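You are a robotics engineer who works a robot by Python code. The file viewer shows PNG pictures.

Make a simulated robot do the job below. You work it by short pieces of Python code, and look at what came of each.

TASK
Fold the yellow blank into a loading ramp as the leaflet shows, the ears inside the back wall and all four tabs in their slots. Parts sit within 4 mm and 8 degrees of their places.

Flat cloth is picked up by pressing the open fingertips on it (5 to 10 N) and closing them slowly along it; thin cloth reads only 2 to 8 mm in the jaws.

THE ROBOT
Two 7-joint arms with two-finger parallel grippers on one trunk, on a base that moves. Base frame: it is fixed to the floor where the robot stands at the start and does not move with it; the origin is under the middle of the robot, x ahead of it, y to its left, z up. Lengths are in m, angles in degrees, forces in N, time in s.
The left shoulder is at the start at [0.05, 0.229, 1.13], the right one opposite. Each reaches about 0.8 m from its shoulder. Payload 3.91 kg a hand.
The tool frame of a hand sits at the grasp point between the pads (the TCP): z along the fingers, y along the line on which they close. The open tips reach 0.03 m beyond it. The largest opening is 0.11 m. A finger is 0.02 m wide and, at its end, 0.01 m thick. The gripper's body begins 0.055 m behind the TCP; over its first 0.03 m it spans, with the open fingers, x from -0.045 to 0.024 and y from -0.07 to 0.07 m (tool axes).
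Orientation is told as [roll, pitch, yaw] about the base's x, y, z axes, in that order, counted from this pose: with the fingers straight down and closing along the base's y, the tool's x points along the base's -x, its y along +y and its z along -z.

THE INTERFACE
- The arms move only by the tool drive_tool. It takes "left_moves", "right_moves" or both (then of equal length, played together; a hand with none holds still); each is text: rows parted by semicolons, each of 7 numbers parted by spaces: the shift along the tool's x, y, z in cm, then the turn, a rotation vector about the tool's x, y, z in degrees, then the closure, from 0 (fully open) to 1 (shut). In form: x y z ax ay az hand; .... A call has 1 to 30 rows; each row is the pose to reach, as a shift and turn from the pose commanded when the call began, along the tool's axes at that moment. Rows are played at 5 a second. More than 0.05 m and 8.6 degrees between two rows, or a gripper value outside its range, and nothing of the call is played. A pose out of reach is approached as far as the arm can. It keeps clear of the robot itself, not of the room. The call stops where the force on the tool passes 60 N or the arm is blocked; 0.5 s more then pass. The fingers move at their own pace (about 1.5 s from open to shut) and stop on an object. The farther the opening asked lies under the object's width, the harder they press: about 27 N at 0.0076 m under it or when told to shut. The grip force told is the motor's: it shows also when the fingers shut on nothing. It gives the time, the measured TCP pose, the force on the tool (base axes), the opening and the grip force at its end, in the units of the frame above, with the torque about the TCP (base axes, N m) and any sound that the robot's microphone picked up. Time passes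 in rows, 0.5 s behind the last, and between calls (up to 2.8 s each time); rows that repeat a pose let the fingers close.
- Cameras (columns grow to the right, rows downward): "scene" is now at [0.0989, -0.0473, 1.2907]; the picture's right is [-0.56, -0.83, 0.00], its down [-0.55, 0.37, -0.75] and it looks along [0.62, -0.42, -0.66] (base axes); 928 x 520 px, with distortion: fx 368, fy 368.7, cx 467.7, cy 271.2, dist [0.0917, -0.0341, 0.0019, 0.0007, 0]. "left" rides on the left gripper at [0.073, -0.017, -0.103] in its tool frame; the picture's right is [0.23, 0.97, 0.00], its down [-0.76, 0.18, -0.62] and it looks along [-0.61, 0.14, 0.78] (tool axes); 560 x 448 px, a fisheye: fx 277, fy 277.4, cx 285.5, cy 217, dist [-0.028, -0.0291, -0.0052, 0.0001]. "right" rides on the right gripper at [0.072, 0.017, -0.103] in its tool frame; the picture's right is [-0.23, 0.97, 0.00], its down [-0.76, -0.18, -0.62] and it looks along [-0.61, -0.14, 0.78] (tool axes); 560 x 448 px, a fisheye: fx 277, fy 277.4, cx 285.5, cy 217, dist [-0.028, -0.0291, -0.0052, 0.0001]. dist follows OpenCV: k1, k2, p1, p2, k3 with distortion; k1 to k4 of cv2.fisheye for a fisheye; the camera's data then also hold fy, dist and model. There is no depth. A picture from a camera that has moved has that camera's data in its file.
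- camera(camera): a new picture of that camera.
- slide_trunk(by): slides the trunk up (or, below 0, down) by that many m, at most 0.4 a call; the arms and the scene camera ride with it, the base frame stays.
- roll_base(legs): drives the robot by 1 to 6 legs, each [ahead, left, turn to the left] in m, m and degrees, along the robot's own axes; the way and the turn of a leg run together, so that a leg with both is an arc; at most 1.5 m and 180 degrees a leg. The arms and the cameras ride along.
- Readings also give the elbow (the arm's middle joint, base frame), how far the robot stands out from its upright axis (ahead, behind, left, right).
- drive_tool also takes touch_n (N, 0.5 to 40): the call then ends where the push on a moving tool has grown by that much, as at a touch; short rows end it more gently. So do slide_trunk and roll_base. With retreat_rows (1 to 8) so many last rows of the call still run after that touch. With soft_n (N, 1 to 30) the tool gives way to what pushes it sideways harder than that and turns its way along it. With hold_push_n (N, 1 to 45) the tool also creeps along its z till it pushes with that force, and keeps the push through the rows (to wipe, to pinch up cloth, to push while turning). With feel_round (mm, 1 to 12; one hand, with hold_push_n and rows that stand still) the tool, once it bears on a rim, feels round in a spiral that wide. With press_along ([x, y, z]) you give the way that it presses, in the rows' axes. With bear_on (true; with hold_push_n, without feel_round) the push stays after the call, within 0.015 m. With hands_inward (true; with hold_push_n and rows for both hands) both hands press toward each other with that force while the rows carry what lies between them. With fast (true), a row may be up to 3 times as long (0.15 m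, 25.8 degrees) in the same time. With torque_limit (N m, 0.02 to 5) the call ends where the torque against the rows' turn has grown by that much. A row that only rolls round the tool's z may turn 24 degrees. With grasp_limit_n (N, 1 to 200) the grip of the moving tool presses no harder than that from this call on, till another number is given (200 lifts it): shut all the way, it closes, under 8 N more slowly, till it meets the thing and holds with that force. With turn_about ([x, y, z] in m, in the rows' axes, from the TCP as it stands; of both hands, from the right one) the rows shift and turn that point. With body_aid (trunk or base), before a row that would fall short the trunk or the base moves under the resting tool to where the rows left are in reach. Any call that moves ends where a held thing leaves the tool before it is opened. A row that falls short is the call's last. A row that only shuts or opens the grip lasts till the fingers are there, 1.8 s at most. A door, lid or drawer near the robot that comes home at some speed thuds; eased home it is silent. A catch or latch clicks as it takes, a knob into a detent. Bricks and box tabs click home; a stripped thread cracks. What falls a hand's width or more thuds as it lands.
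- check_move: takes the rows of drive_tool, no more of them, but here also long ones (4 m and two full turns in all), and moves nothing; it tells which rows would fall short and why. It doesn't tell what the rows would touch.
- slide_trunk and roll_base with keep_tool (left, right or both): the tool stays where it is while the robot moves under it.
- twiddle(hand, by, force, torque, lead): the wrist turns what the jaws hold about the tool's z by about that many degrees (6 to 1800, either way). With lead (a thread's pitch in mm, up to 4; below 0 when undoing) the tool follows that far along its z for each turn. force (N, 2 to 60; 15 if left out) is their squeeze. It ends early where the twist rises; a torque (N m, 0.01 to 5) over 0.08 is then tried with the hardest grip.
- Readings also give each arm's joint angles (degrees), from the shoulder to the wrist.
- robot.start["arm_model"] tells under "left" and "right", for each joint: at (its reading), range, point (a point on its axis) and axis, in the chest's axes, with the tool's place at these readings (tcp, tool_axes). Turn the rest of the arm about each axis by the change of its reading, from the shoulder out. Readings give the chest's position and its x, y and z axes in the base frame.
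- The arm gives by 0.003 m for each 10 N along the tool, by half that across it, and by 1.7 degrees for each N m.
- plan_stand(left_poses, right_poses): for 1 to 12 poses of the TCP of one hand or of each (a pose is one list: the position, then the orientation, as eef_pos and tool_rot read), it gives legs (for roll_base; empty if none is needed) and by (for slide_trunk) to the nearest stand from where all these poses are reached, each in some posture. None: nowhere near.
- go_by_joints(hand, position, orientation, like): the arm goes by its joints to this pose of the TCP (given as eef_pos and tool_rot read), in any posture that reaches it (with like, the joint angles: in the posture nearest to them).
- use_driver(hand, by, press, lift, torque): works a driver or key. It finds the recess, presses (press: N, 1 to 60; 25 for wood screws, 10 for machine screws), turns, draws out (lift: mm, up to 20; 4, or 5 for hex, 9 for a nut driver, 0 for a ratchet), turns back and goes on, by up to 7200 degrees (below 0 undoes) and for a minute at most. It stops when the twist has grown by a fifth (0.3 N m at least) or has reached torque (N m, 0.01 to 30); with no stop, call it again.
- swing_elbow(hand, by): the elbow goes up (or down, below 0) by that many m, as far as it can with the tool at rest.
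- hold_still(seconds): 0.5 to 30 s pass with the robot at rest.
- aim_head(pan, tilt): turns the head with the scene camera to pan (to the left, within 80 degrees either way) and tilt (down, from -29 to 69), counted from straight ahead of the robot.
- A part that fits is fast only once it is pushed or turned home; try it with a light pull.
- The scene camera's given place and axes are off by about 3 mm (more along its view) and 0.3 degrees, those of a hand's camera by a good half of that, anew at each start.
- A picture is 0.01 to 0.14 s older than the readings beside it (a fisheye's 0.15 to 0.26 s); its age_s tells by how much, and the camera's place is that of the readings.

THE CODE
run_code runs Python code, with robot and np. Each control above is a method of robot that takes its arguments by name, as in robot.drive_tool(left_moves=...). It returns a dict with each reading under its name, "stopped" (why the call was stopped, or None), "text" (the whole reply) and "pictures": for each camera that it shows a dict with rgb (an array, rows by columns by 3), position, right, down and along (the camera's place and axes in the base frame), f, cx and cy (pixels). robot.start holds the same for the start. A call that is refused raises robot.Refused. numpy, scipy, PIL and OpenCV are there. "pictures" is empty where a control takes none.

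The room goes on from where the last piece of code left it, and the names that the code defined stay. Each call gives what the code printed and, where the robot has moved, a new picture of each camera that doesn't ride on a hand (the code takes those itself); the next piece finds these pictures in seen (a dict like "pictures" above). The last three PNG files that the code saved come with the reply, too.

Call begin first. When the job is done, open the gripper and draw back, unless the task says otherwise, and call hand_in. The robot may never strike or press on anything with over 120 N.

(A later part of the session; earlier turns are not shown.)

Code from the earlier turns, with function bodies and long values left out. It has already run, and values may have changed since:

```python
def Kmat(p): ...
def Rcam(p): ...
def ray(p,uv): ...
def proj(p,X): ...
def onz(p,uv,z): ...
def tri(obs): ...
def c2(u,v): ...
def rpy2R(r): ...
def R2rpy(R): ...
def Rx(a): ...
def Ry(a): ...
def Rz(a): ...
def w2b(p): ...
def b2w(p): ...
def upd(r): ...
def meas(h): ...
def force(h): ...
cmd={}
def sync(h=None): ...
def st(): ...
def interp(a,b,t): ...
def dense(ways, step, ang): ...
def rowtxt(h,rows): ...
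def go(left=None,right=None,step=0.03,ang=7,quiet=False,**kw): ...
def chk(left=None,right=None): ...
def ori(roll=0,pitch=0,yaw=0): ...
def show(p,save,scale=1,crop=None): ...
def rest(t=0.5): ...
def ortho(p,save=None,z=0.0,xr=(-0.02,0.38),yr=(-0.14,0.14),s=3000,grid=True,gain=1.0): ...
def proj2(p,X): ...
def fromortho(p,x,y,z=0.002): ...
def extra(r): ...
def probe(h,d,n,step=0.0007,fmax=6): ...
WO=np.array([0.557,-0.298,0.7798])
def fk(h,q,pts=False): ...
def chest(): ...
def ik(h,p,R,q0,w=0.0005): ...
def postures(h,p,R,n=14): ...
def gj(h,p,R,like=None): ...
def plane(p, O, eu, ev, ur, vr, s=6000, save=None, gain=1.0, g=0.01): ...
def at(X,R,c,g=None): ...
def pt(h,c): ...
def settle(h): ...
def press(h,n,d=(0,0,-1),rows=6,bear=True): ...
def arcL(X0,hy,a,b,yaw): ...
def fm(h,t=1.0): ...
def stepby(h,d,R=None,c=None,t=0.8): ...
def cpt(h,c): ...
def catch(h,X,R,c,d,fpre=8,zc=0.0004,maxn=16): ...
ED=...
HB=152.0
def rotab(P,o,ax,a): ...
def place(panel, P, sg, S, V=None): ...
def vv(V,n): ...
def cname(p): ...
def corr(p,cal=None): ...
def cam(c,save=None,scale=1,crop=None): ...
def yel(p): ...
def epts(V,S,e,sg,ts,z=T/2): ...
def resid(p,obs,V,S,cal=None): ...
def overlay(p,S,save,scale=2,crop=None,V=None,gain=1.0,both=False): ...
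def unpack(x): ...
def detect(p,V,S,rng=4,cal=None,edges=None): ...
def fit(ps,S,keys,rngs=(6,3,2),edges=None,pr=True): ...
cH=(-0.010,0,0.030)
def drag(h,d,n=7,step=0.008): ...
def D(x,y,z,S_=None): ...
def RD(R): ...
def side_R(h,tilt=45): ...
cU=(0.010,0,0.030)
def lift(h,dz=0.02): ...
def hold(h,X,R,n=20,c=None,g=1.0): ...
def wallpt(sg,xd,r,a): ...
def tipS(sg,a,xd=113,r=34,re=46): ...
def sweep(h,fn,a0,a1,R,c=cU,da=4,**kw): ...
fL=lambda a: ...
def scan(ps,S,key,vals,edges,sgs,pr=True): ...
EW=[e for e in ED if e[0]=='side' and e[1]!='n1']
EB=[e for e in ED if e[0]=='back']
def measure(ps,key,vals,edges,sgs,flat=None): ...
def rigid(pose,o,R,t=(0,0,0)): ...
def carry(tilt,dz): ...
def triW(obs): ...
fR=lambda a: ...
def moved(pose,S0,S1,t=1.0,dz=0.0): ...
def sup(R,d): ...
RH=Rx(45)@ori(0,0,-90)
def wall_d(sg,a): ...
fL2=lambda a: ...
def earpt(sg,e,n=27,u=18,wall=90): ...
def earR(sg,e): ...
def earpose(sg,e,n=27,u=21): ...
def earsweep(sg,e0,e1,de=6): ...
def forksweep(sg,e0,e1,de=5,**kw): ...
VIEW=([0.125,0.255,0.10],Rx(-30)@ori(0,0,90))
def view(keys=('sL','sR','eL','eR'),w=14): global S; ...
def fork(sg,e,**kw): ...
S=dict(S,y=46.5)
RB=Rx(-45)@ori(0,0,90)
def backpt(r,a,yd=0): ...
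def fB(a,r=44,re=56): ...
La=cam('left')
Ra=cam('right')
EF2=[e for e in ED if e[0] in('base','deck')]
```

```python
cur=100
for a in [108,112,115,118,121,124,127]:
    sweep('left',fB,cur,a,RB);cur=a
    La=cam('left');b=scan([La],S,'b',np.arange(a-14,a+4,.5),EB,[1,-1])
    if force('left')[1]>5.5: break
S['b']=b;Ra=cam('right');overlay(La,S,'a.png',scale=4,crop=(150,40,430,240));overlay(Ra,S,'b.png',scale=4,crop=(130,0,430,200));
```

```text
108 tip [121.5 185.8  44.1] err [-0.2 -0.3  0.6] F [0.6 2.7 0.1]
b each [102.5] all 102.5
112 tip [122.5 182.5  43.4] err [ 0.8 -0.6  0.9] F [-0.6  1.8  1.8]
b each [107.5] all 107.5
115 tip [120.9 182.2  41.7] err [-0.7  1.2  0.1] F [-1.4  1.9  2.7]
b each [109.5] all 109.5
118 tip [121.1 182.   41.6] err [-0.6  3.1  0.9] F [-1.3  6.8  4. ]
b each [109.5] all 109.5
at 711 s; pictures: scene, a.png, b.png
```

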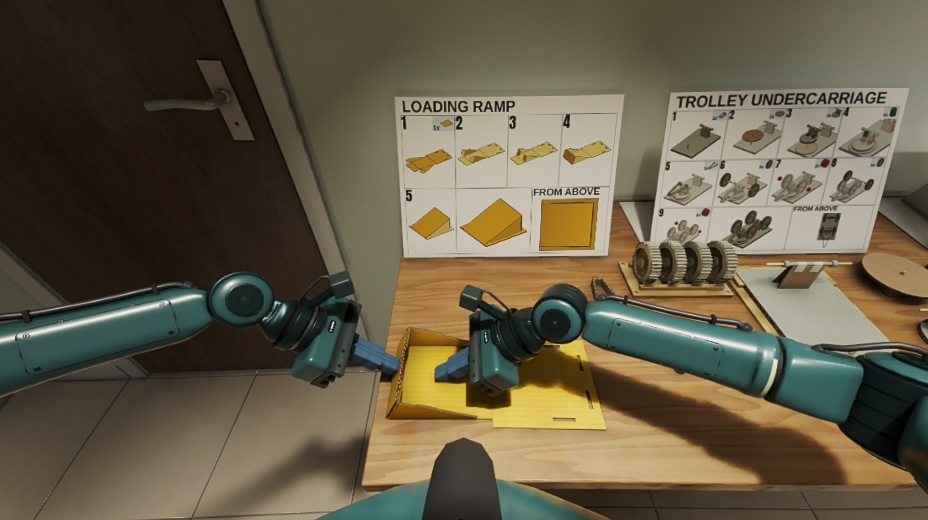

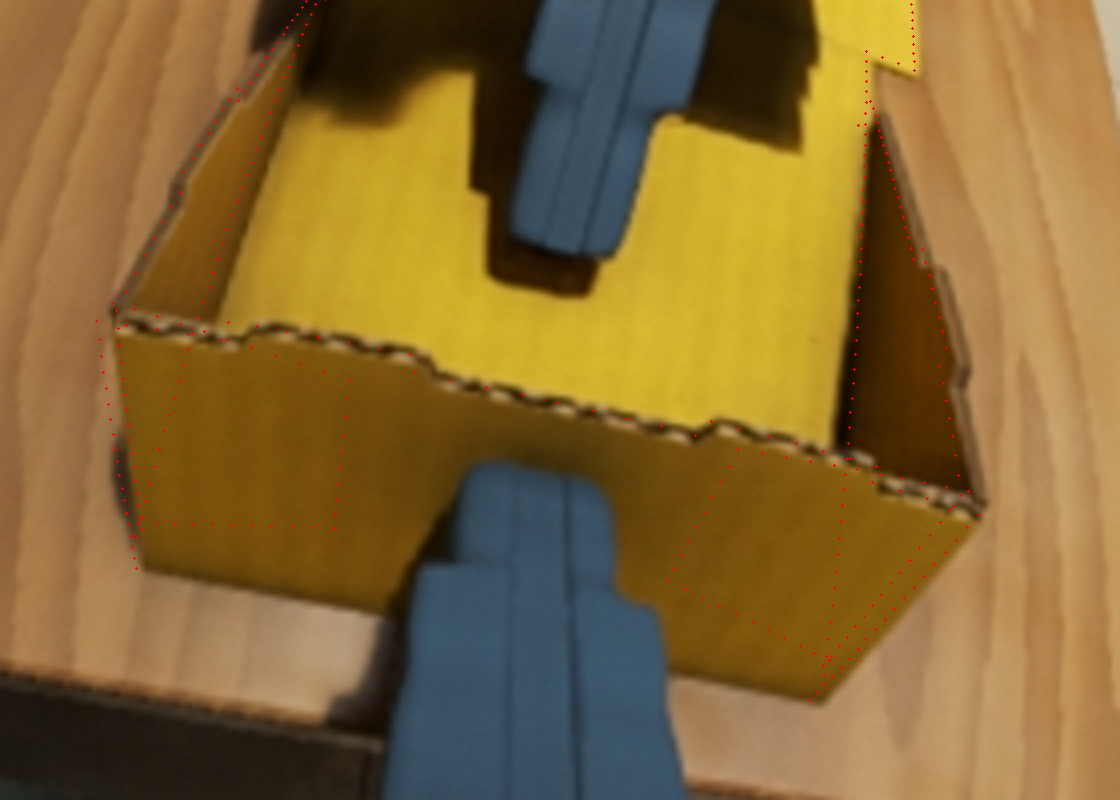

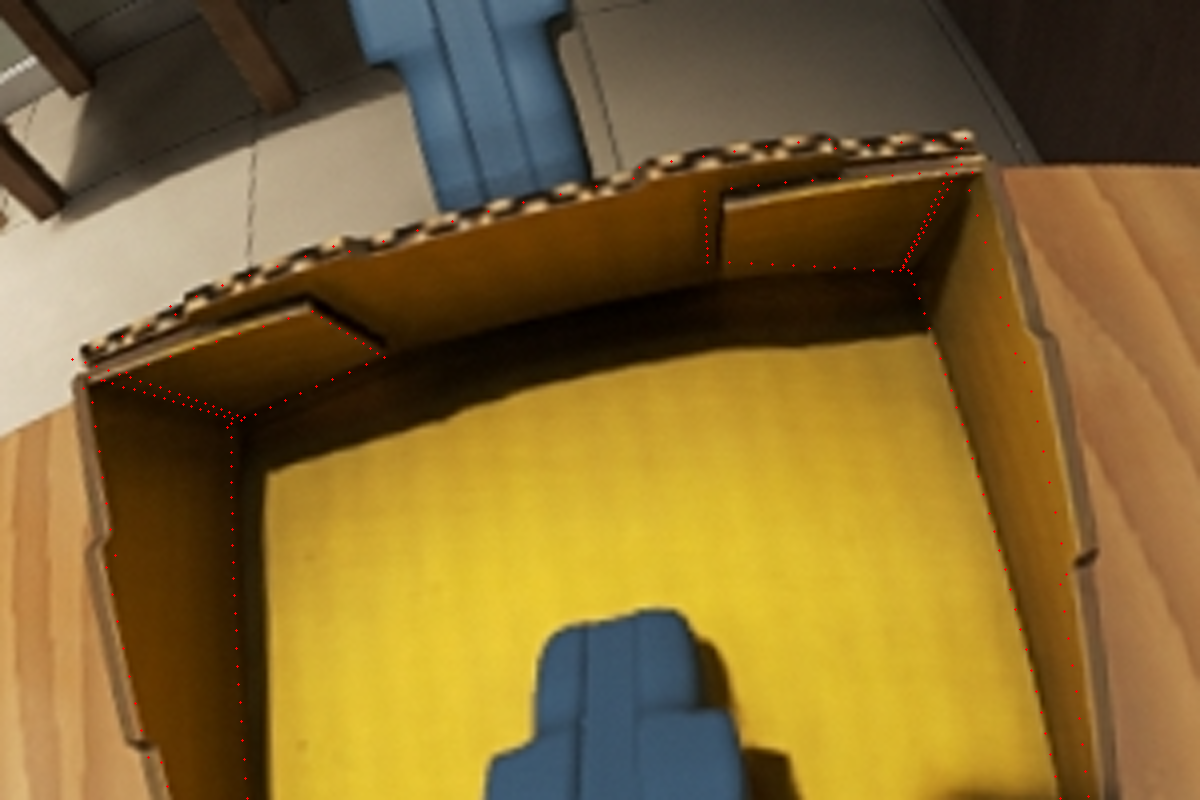

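```python
sweep('left',fB,118,116.5,RB);print(fm('left',20),fm('left',20))
sweep('left',fB,116.5,75,RB)
go(left=[(cmd['left'][0]+[0,0.02,0.05],),([0.125,0.23,0.11],Rx(-20)@ori(0,0,90))],quiet=True);rest()
La=cam('left');Ra=cam('right')
S=fit([La],S,['x','y','yaw'],edges=EF2)
S['b']=scan([La],S,'b',np.arange(70,110,.5),EB,[1,-1])
for k,sg in(('sL',1),('sR',-1)): S[k]=scan([La,Ra],S,k,np.arange(83,97,.25),EW,[sg])
overlay(La,S,'a.png',scale=4,crop=(150,0,430,200),both=True);overlay(Ra,S,'b.png',scale=4,crop=(130,0,430,200),both=True);
```

```text
116.5 tip [121.  182.1  41.6] err [-0.7  2.1  0.4] F [-2.   5.7  4.5]
[-2.0792  4.9007  3.2   ] [-1.2653  4.3196  3.5   ]
75 tip [121.2 211.8  42.7] err [-0.5  0.7 -0.7] F [ 0.3 -0.1  0.1]
{'x': 121.7, 'y': 47.6, 'yaw': 90.3, 'sL': 90.5, 'sR': 90.0, 'eL': 89.8, 'eR': 84.5, 'b': 109.5} [12] 0.07
b each [90.0] all 90.0
sL each [90.75, 90.5] all 90.5
sR each [88.25, 84.75] all 88.25
at 757 s; pictures: scene, a.png, b.png
```

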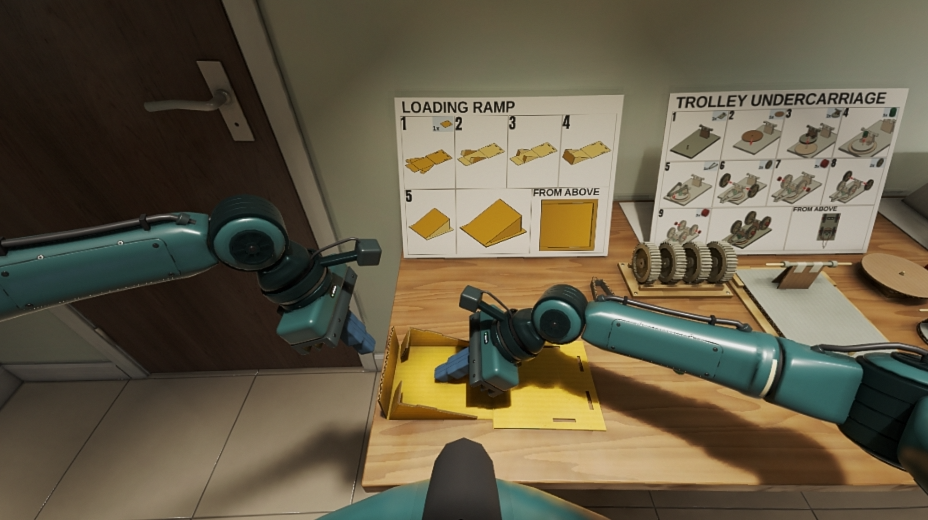

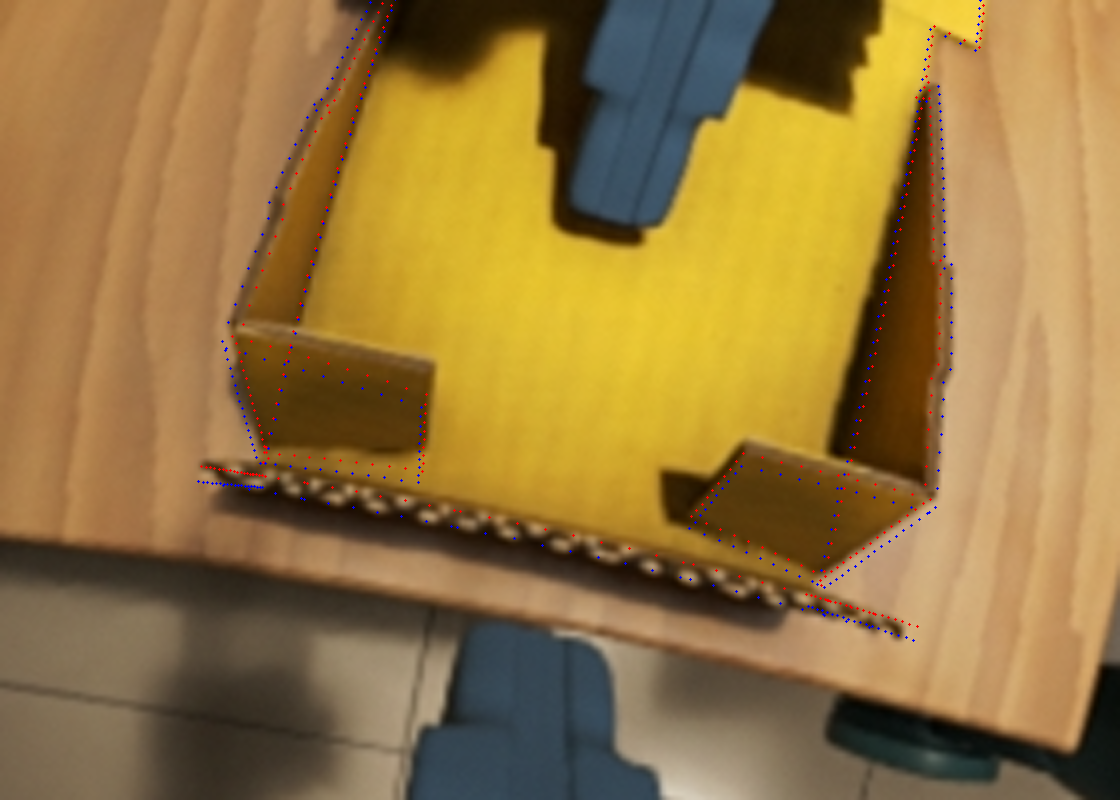

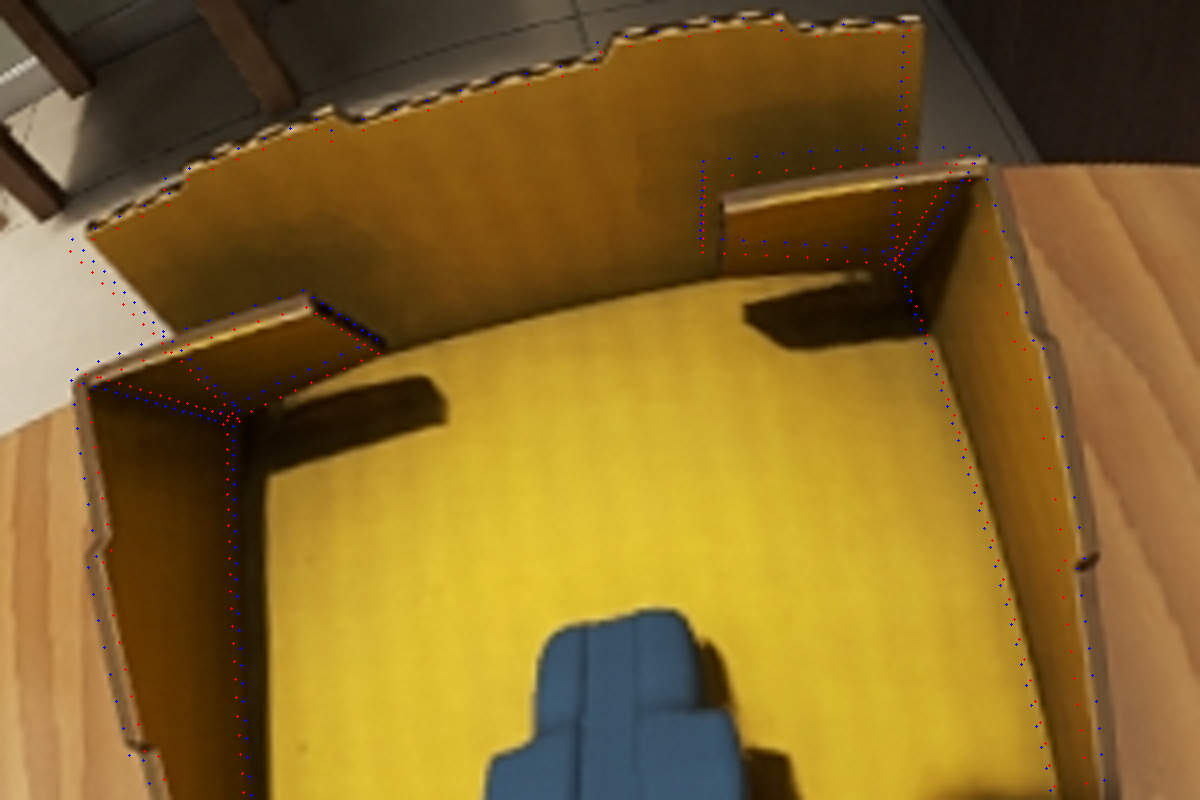

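```python
S.update(y=47,yaw=90,x=121.6,eR=90,eL=91)
RE2=ori(-25,0,0);cW=sup(RE2,wall_d(-1,105));print(cW)
fR2=lambda a:wallpt(-1,110,29,a)
w=[(cmd['left'][0]+[0.03,0,0.02],ori(-20,0,40)),at(fR2(62)+[0,0.02,0.075],RE2,cW,1.0),at(fR2(62),RE2,cW,1.0)]
chk(left=w)
go(left=w[:2],quiet=True);settle('left');go(left=w[2:],quiet=True)
sweep('left',fR2,62,104,RE2,cW);Ra=cam('right','b.png',2);rest(3)
sweep('left',fR2,104,62,RE2,cW)
go(left=[(cmd['left'][0]+[0,0.02,0.075],),([0.15,0.23,0.13],ori(-20,0,40)),([0.138,0.23,0.11],Rx(-20)@ori(0,0,90))],quiet=True);rest()
La=cam('left');Ra=cam('right')
S=fit([La],S,['x','y','yaw'],edges=EF2)
for k,sg in(('sL',1),('sR',-1)): S[k]=scan([La,Ra],S,k,np.arange(83,97,.25),EW,[sg])
overlay(La,S,'a.png',scale=4,crop=(150,0,430,200),both=True);
```

```text
[0.01 0.01 0.03]
every row is in reach
104 tip [174.9 156.6  27.5] err [-0.7 -0.4 -2.2] F [ 1.  -0.2  0.4]
62 tip [197.  157.4  25.4] err [ 0.9  0.4 -0.8] F [ 0.9  0.3 -0.3]
{'x': 119.9, 'y': 47.7, 'yaw': 90.0, 'sL': 90.5, 'sR': 88.2, 'eL': 91, 'eR': 90, 'b': 90.0} [14] 0.03
sL each [90.0, 92.0] all 91.75
sR each [96.0, 89.25] all 89.25
at 776 s; pictures: scene, b.png, a.png
```

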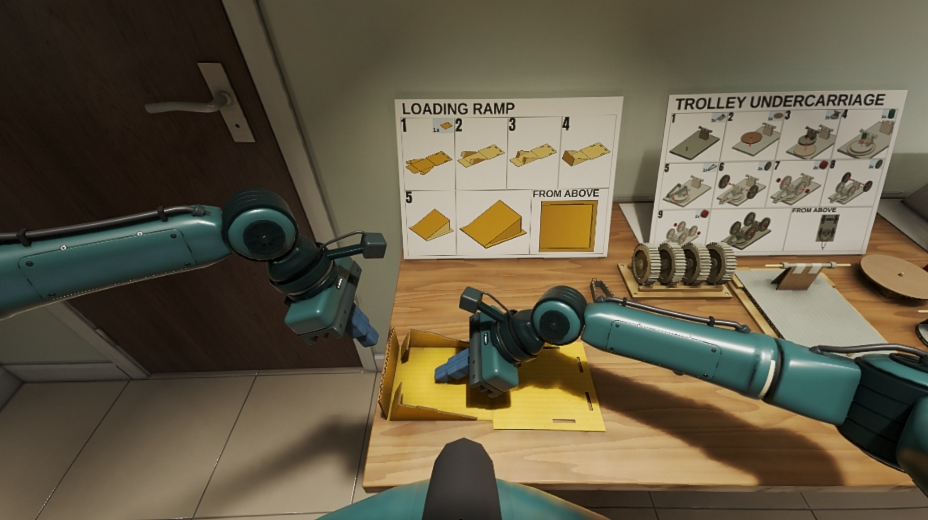

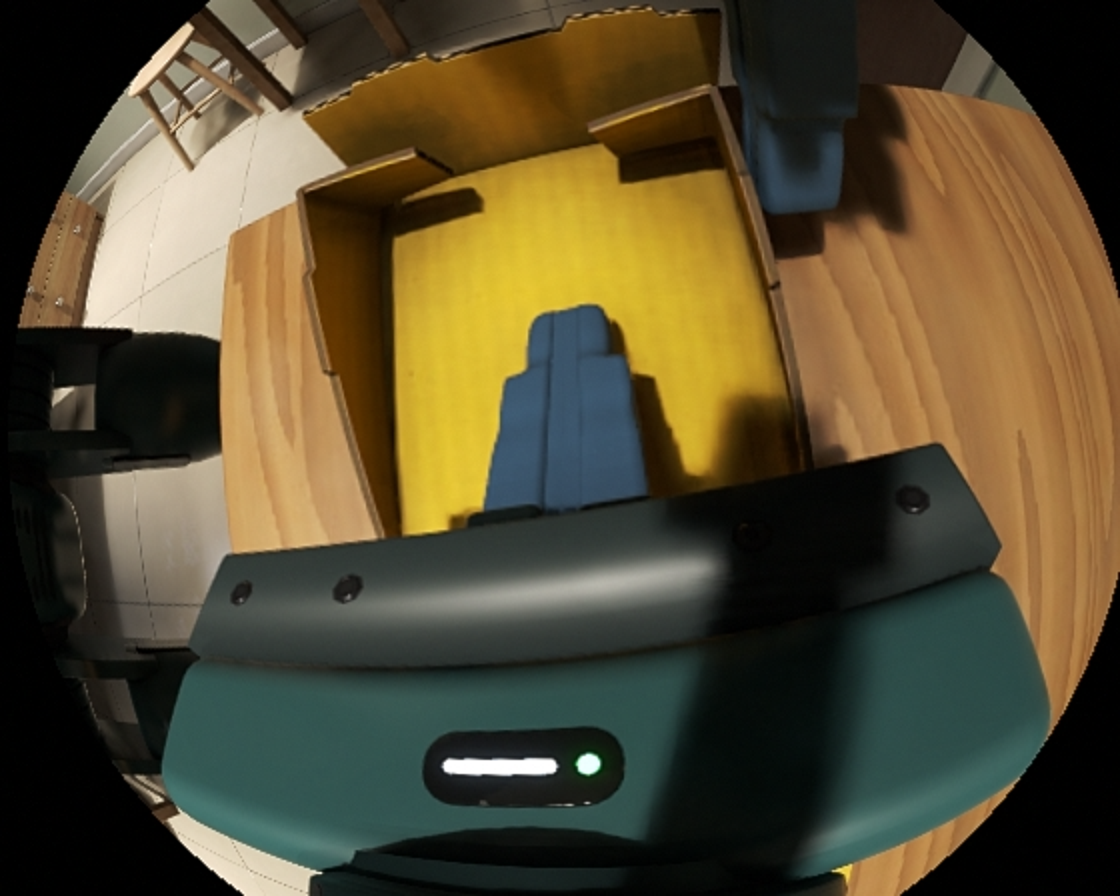

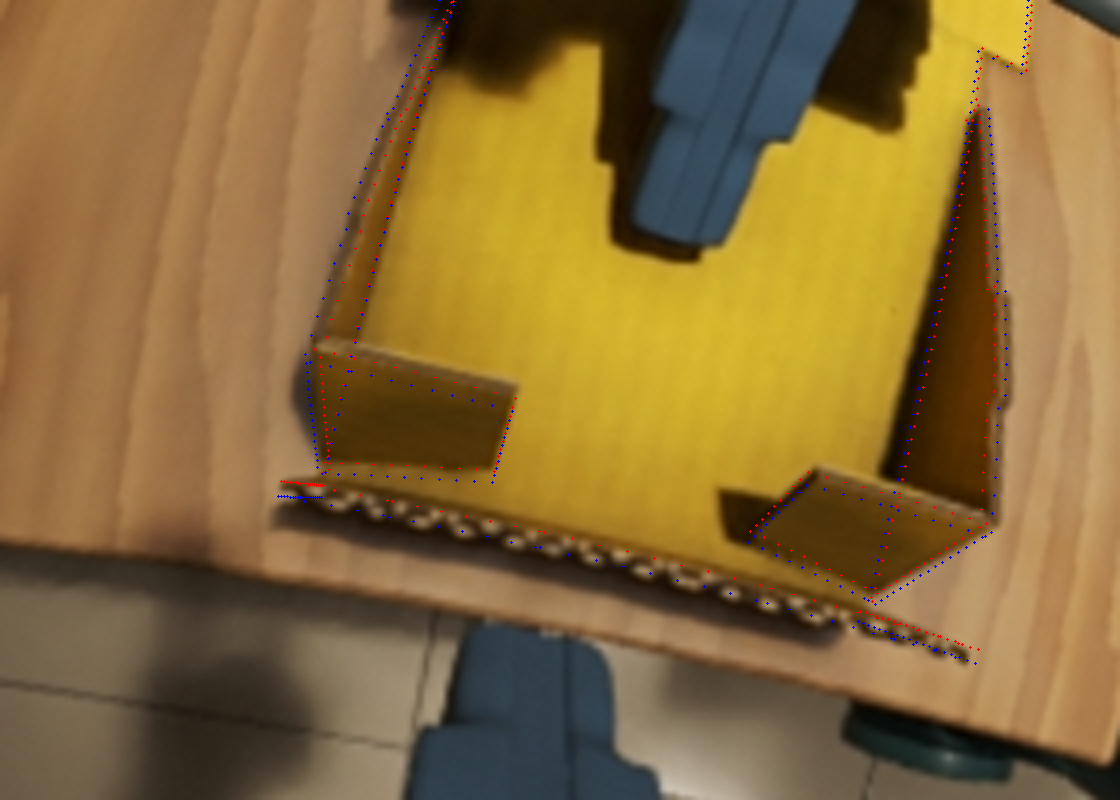

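```python
go(left=([0.125,0.36,0.12],RB),quiet=True)
sync('right');press('right',7,bear=False)
drag('right',[0,0.05,0])
lift('right',0.02)
S.update(y=95,x=121.5,sL=90,sR=89.5)
go(right=at(D(-100,0,45),RH,cH),quiet=True);rest()
Ra=cam('right');Sn=cam('scene');EBase=[e for e in ED if e[0]=='base']
fit([Sn],S,['x','y','yaw'],edges=EBase)
S=fit([Ra],S,['x','y','yaw'],edges=EF2);overlay(Ra,S,'a.png');
```

```text
[-0.0973 -2.3389  7.1   ]
{'x': 122.1, 'y': 92.1, 'yaw': 89.9, 'sL': 90, 'sR': 89.5, 'eL': 91, 'eR': 90, 'b': 90.0} [87] 0.14
{'x': 122.4, 'y': 92.6, 'yaw': 89.6, 'sL': 90, 'sR': 89.5, 'eL': 91, 'eR': 90, 'b': 90.0} [118] 0.75
at 784 s; pictures: scene, a.png
```

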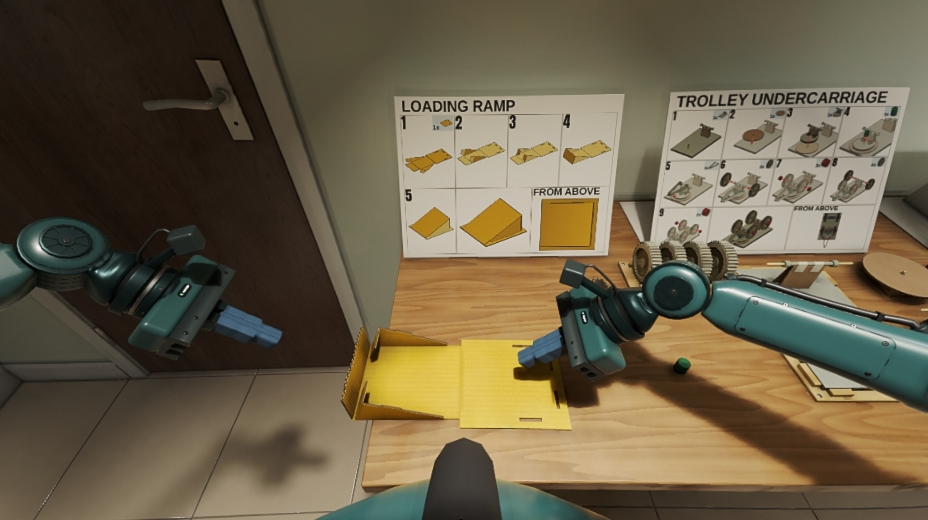

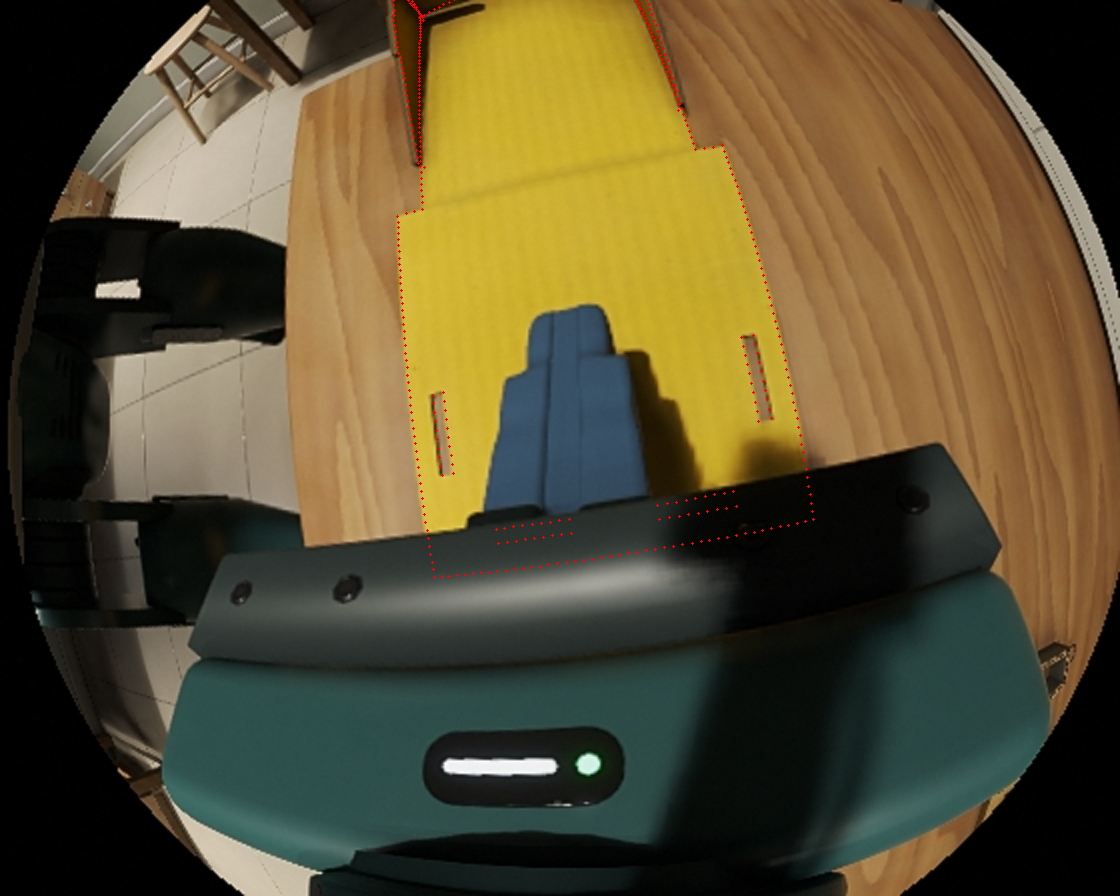

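```python
S.update(x=122,y=92.6,yaw=89.9)
hold('right',D(-128,0,2.5),RH,20)
def deckpt(r,a,yd=0,off=1.25):
    a=np.radians(a);return D(r*np.cos(a)+off*np.sin(a),yd,1.25+r*np.sin(a)-off*np.cos(a))
def fD(a,r=141,re=153):
    if a>=45: return deckpt(r,a)
    return deckpt(re,a)-Rz(S['yaw'])@np.array([.707,0,.707])*(re-r)/1000
chk(left=[at(D(190,0,30),RB,cU,1.0),at(D(185,0,-22),RB,cU,1.0)]+[at(fD(a),RB,cU) for a in(-5,20,45,70,90,110,135)])
go(left=[at(D(190,0,30),RB,cU,1.0),at(D(185,0,-22),RB,cU,1.0)],quiet=True);settle('left')
go(left=at(fD(-5),RB,cU,1.0),quiet=True)
sweep('left',fD,-5,20,RB,da=2);sweep('left',fD,20,60,RB,da=3)
La=cam('left');Ra=cam('right');S['d']=60;overlay(La,S,'a.png');overlay(Ra,S,'b.png');
```

```text
>> ["stopped in row 4 (right hand): the force on the tool changed by as much as was asked; the commanded pose now lies on the row's line, as far along as the tool got"]
STOPPED stopped in row 4 (right hand): the force on the tool changed by as much as was asked; the commanded pose now lies on the row's line, as far along as the tool got
hold right [122.1 -34.    2.8] [-3.6 -3.3 17.9]
every row is in reach
20 tip [122.7 229.2  41.5] err [ 0.5  0.9 -2.4] F [0.4 1.7 0.1]
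60 tip [121.7 163.3 122.3] err [-0.4 -0.9 -0.5] F [ 0.2  0.6 -0.7]
at 800 s; pictures: scene, a.png, b.png
```

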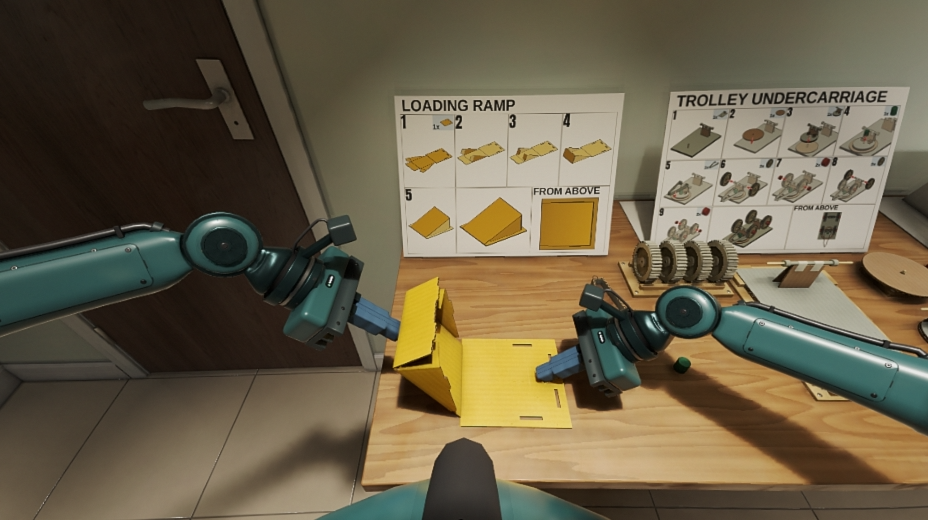

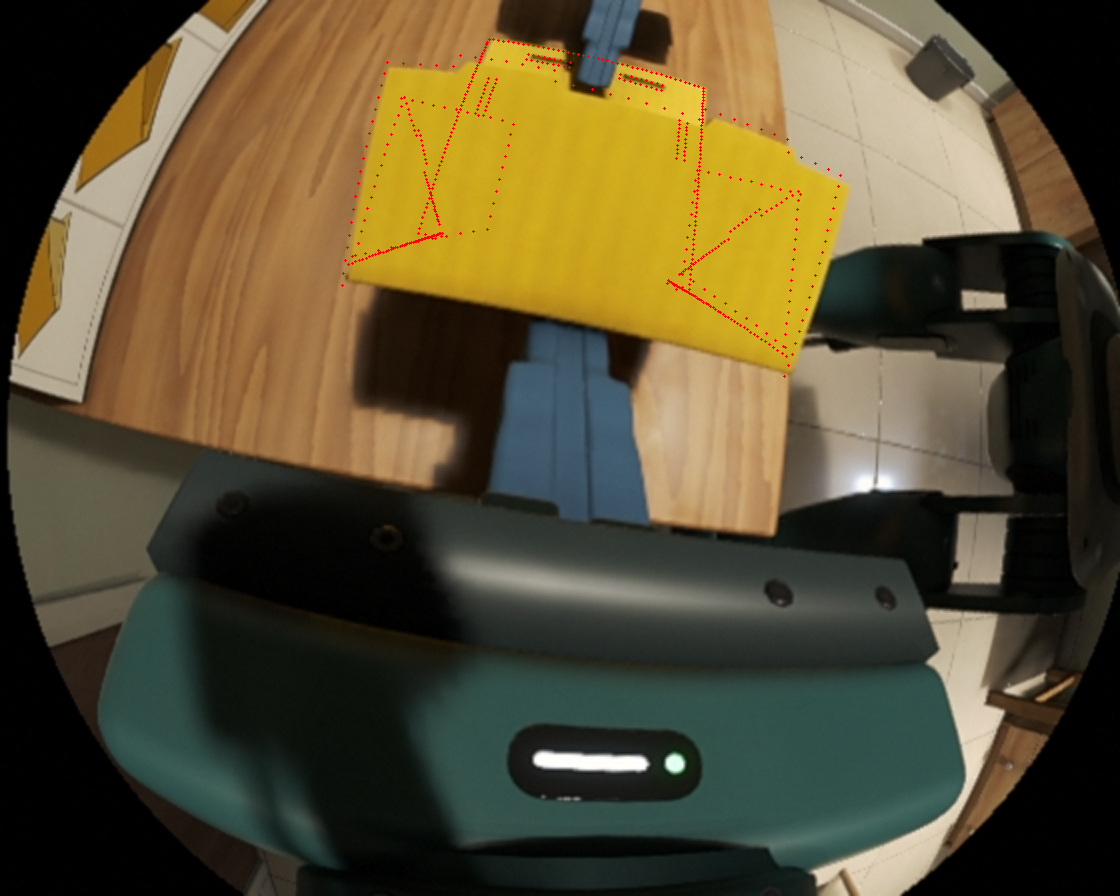

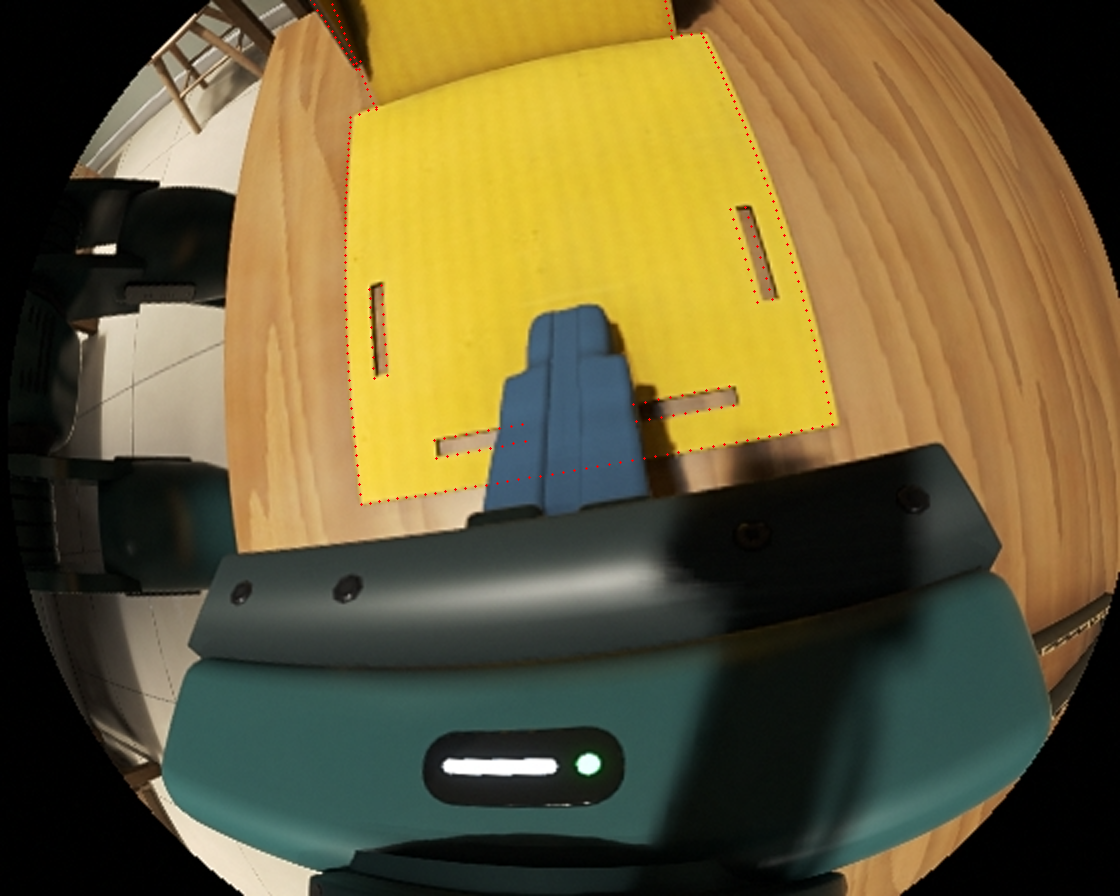

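```python
fD2=lambda a:deckpt(np.interp(a,[60,100],[141,135]),a)
sweep('left',fD2,60,100,RB,da=3);sweep('left',fD2,100,132,RB,da=3)
La=cam('left');Ra=cam('right');S['d']=131;overlay(La,S,'a.png');overlay(Ra,S,'b.png');st()
```

```text
100 tip [122.   69.2 133.2] err [ 0.  -1.2 -1.3] F [0.6 0.3 0.8]
132 tip [122.7   3.9 101.8] err [ 0.8  0.7 -0.7] F [ 0.3 -0.1  0.8]
left p [122.7  32.2 115.8] rpy [-0.1 45.2 89.8] F [ 0.3 -0.1  0.8] w 0.0 gf 21.4 cmd-meas [-0.9 -0.7  0.8]
right p [122.5 -48.5  31. ] rpy [  0.5  45.5 -89.7] F [-3.4 -3.5 20.2] w 0.0 gf 20.8 cmd-meas [-0.5  0.2  0. ]
at 807 s; pictures: scene, a.png, b.png
```

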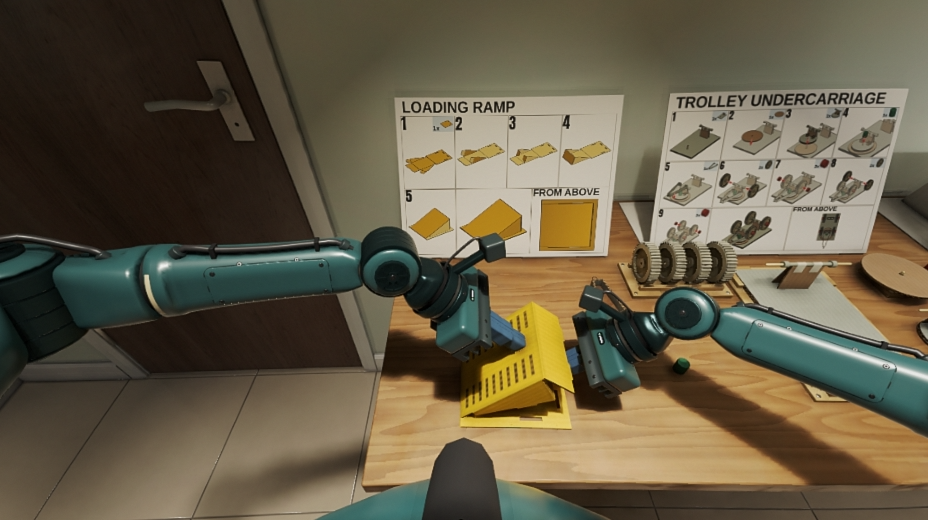

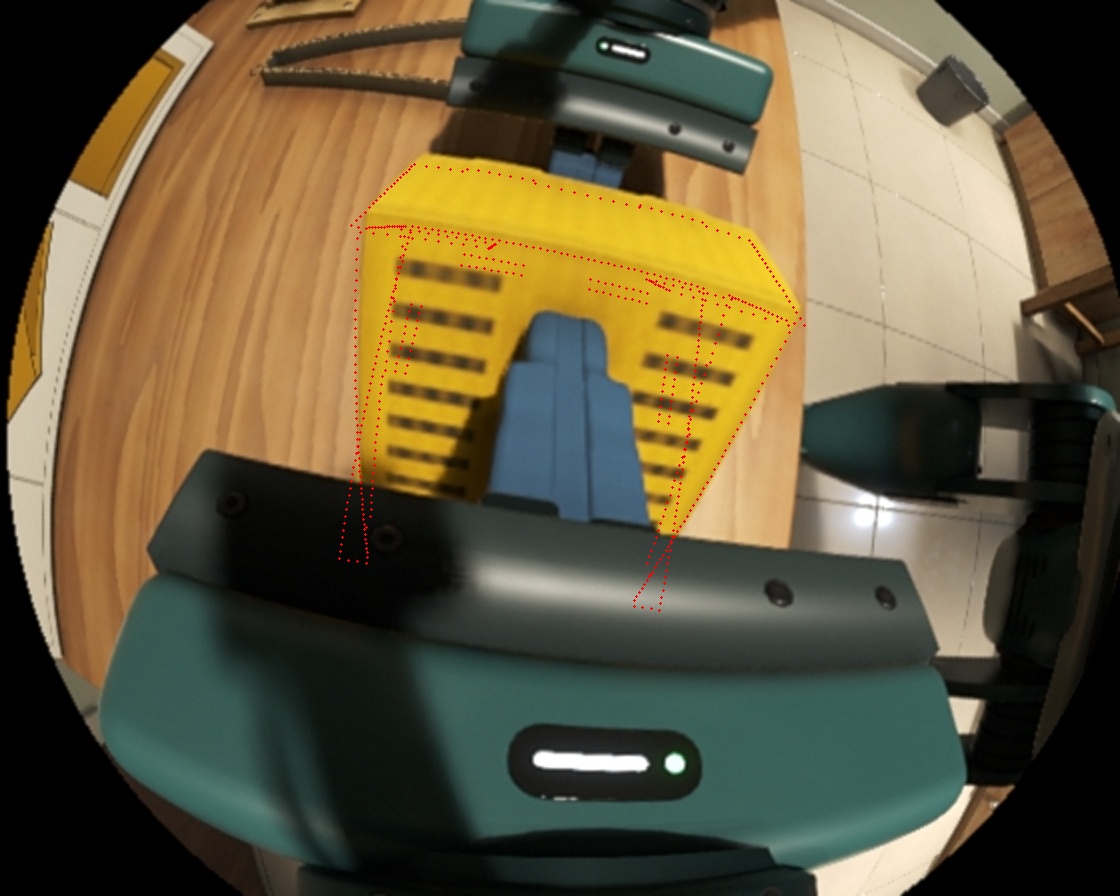

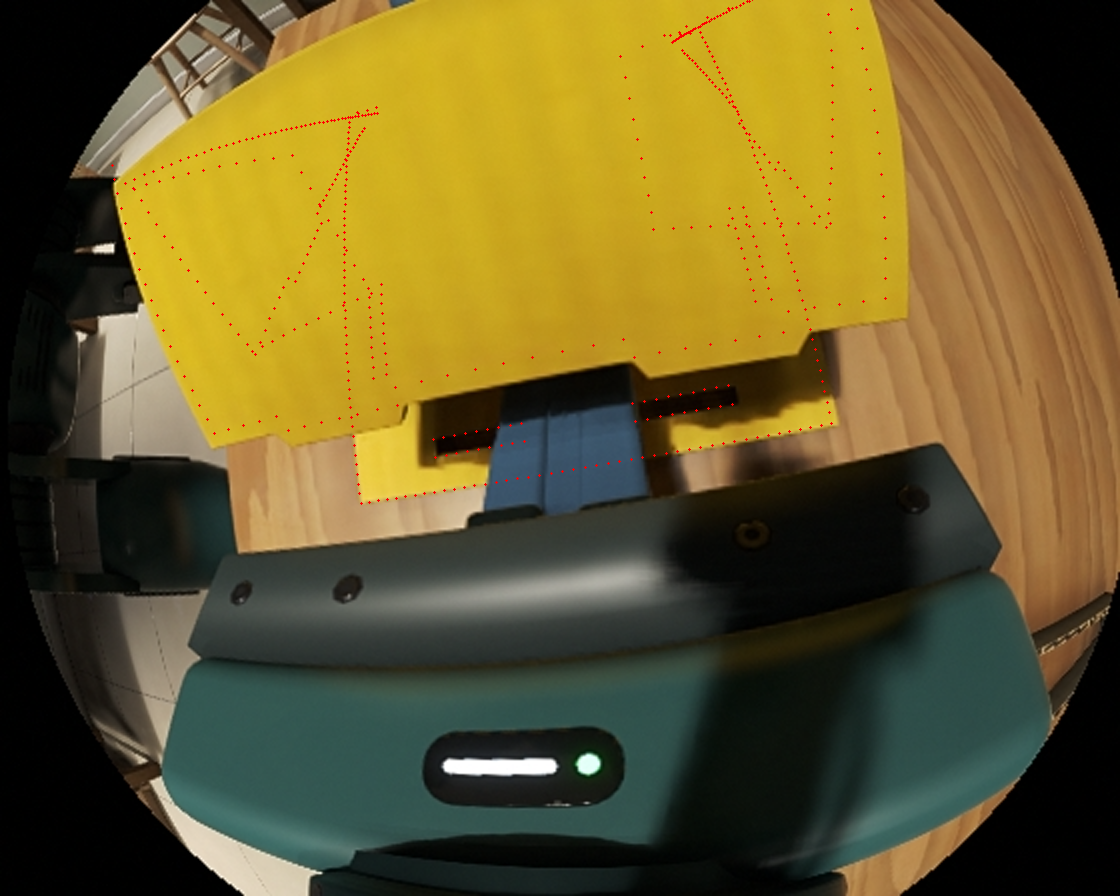

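```python
rest(20)
sync('right');go(right=[(cmd['right'][0]+[0,-0.003,0.006],),(cmd['right'][0]+[0,-0.075,0.012],)],step=0.01,quiet=True);settle('right')
Sn=cam('scene');fit([Sn],S,['x','y','yaw'],edges=EBase)
def fD3(a): return deckpt(135,a)
# beyond 135 degrees the lower tip edge would touch, so the hand turns along with the deck
ways=[at(fD3(a),Rx(max(0,a-128))@RB,cU) for a in np.linspace(132,149,9)[1:]]
go(left=ways);rest(1)
La=cam('left');Ra=cam('right');Sn=cam('scene');S=fit([Sn],S,['x','y','yaw'],edges=EBase);S['d']=148;overlay(Sn,S,'a.png',scale=6,crop=(440,300,620,445));overlay(Ra,S,'b.png');
```

```text
{'x': 124.5, 'y': 105.2, 'yaw': 89.5, 'sL': 90, 'sR': 89.5, 'eL': 91, 'eR': 90, 'b': 90.0, 'd': 131} [22] 0.13
left p [122.2  -1.4  94.8] rpy [ 0.2 24.2 89.9] F [-0.4  0.2  0.6] w 0.0 gf 21.4 cmd-meas [-0.4  0.3  0.4]
right p [ 122.6 -123.9   34.8] rpy [  0.2  44.7 -90.1] F [ 0.6 -0.5 -0.2] w 0.0 gf 21.4 cmd-meas [-0.1 -0.9  0.8]
{'x': 124.4, 'y': 105.8, 'yaw': 89.0, 'sL': 90, 'sR': 89.5, 'eL': 91, 'eR': 90, 'b': 90.0, 'd': 131} [31] 0.16
at 833 s; pictures: scene, a.png, b.png
```

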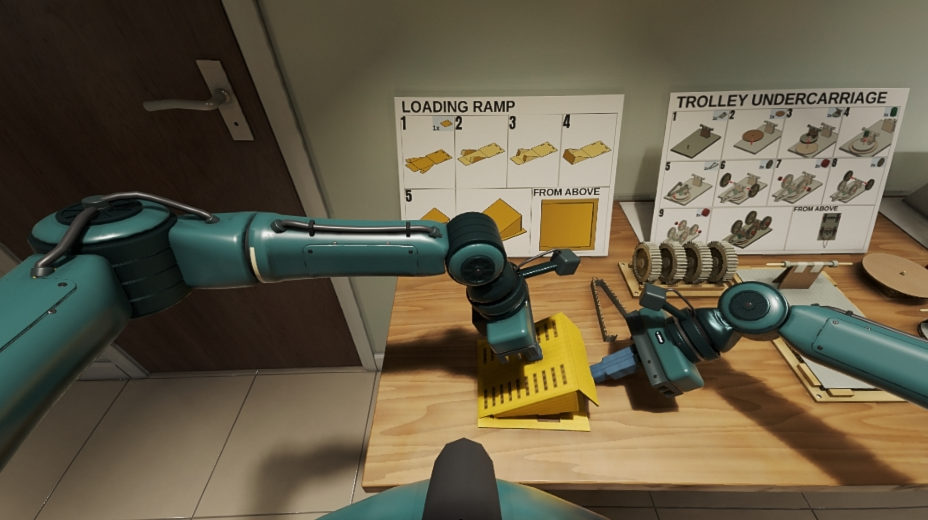

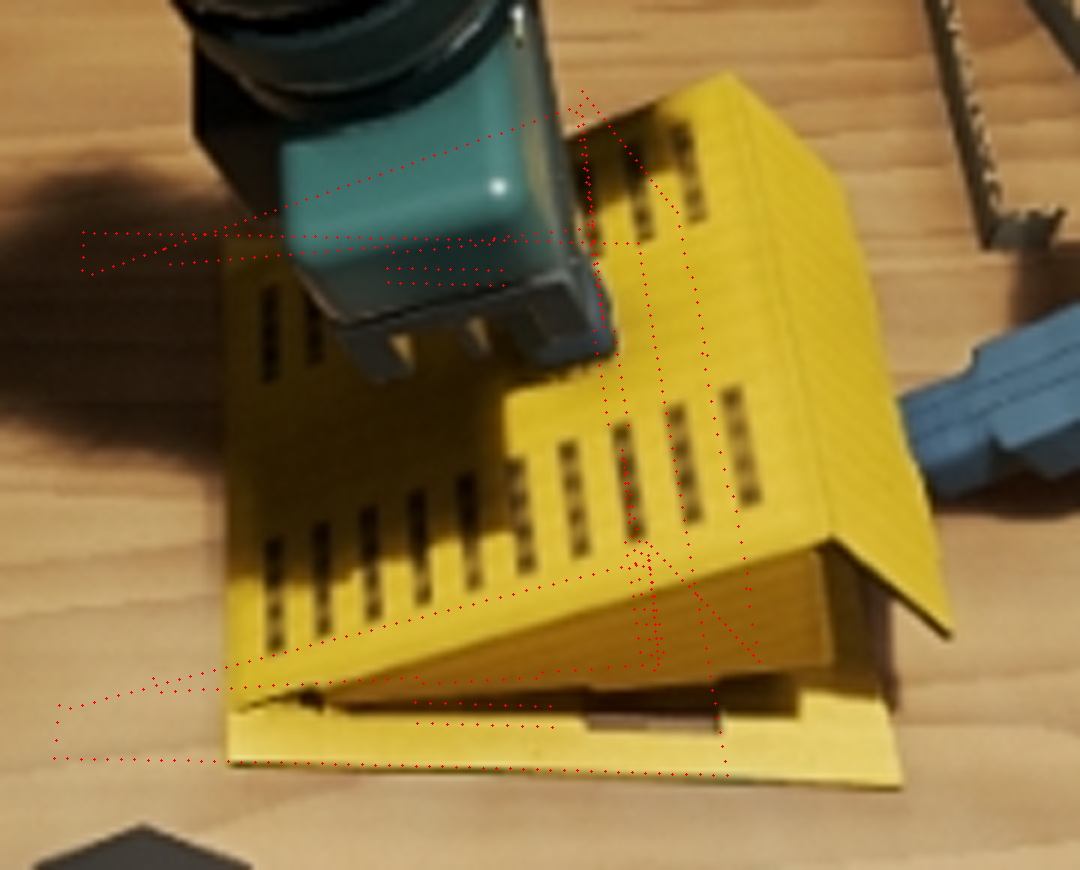

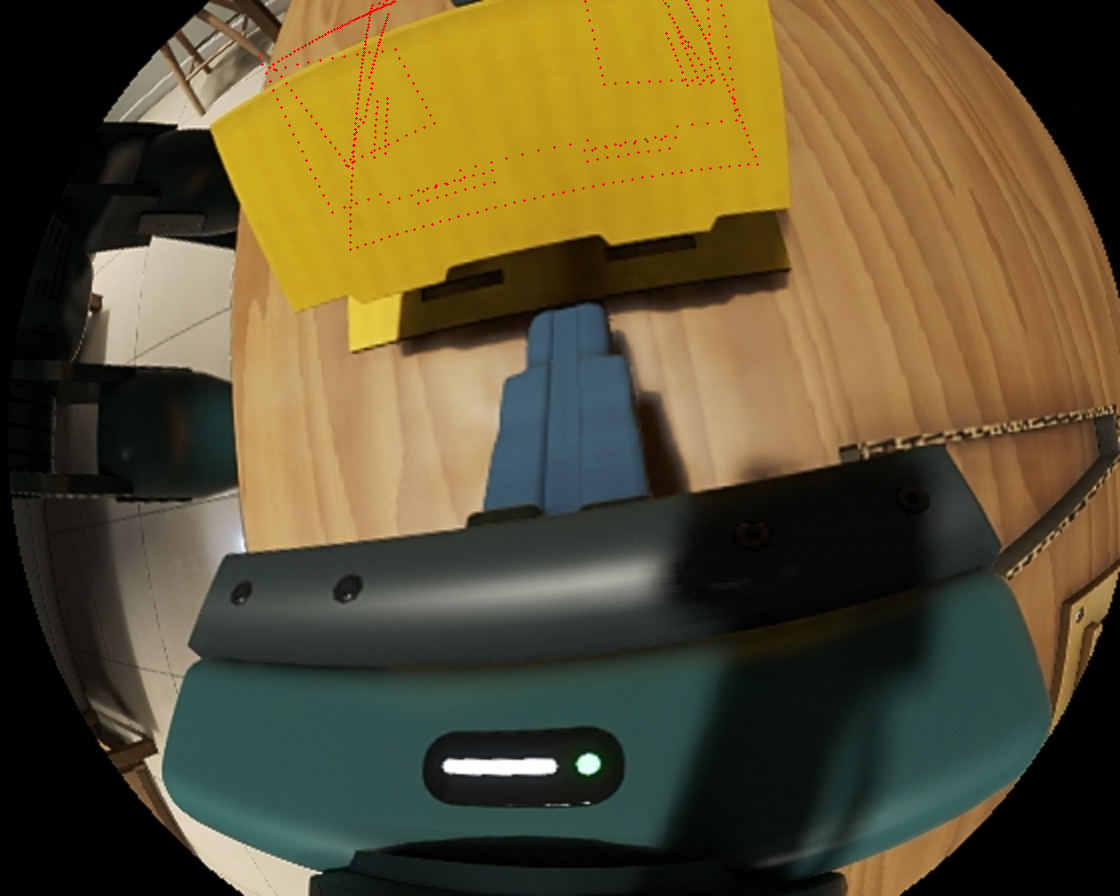

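```python
print(b2w(onz(corr(Sn),(440+230/6,300+762/6),WO[2]+0.0025)),b2w(onz(corr(Sn),(440+902/6,300+784/6),WO[2]+0.0025)))
EBo=[('base','b0m','b0'),('base','b0','b1')]
S.update(y=59,x=124,yaw=89.5)
S=fit([Sn,Ra],S,['x','y','yaw'],rngs=(5,3,2),edges=EBo)
X=triW([(Sn,(440+830/6,300+538/6),1),(Ra,(210,128),2)])
S['d']=180-np.degrees(np.arctan2(X[2]*1000-1.25,S['y']-X[1]*1000))+0.5;print(S)
overlay(Sn,S,'a.png',scale=6,crop=(440,300,620,445));overlay(Ra,S,'b.png');overlay(La,S,'c.png');
```

```text
[0.051  0.0672 0.0025] [ 0.048  -0.086   0.0025]
{'x': 123.7, 'y': 67.0, 'yaw': 88.7, 'sL': 90, 'sR': 89.5, 'eL': 91, 'eR': 90, 'b': 90.0, 'd': 148} [33, 16] 0.29
[ 60.1 -53.4  93.4] [array([-0.6, -0.5]), array([-1. ,  1.6])]
{'x': 123.67209738009822, 'y': 66.96990395870861, 'yaw': 88.74830100054696, 'sL': 90, 'sR': 89.5, 'eL': 91, 'eR': 90, 'b': 90.0, 'd': np.float64(143.07093556037023)}
at 833 s; pictures: a.png, b.png, c.png
```

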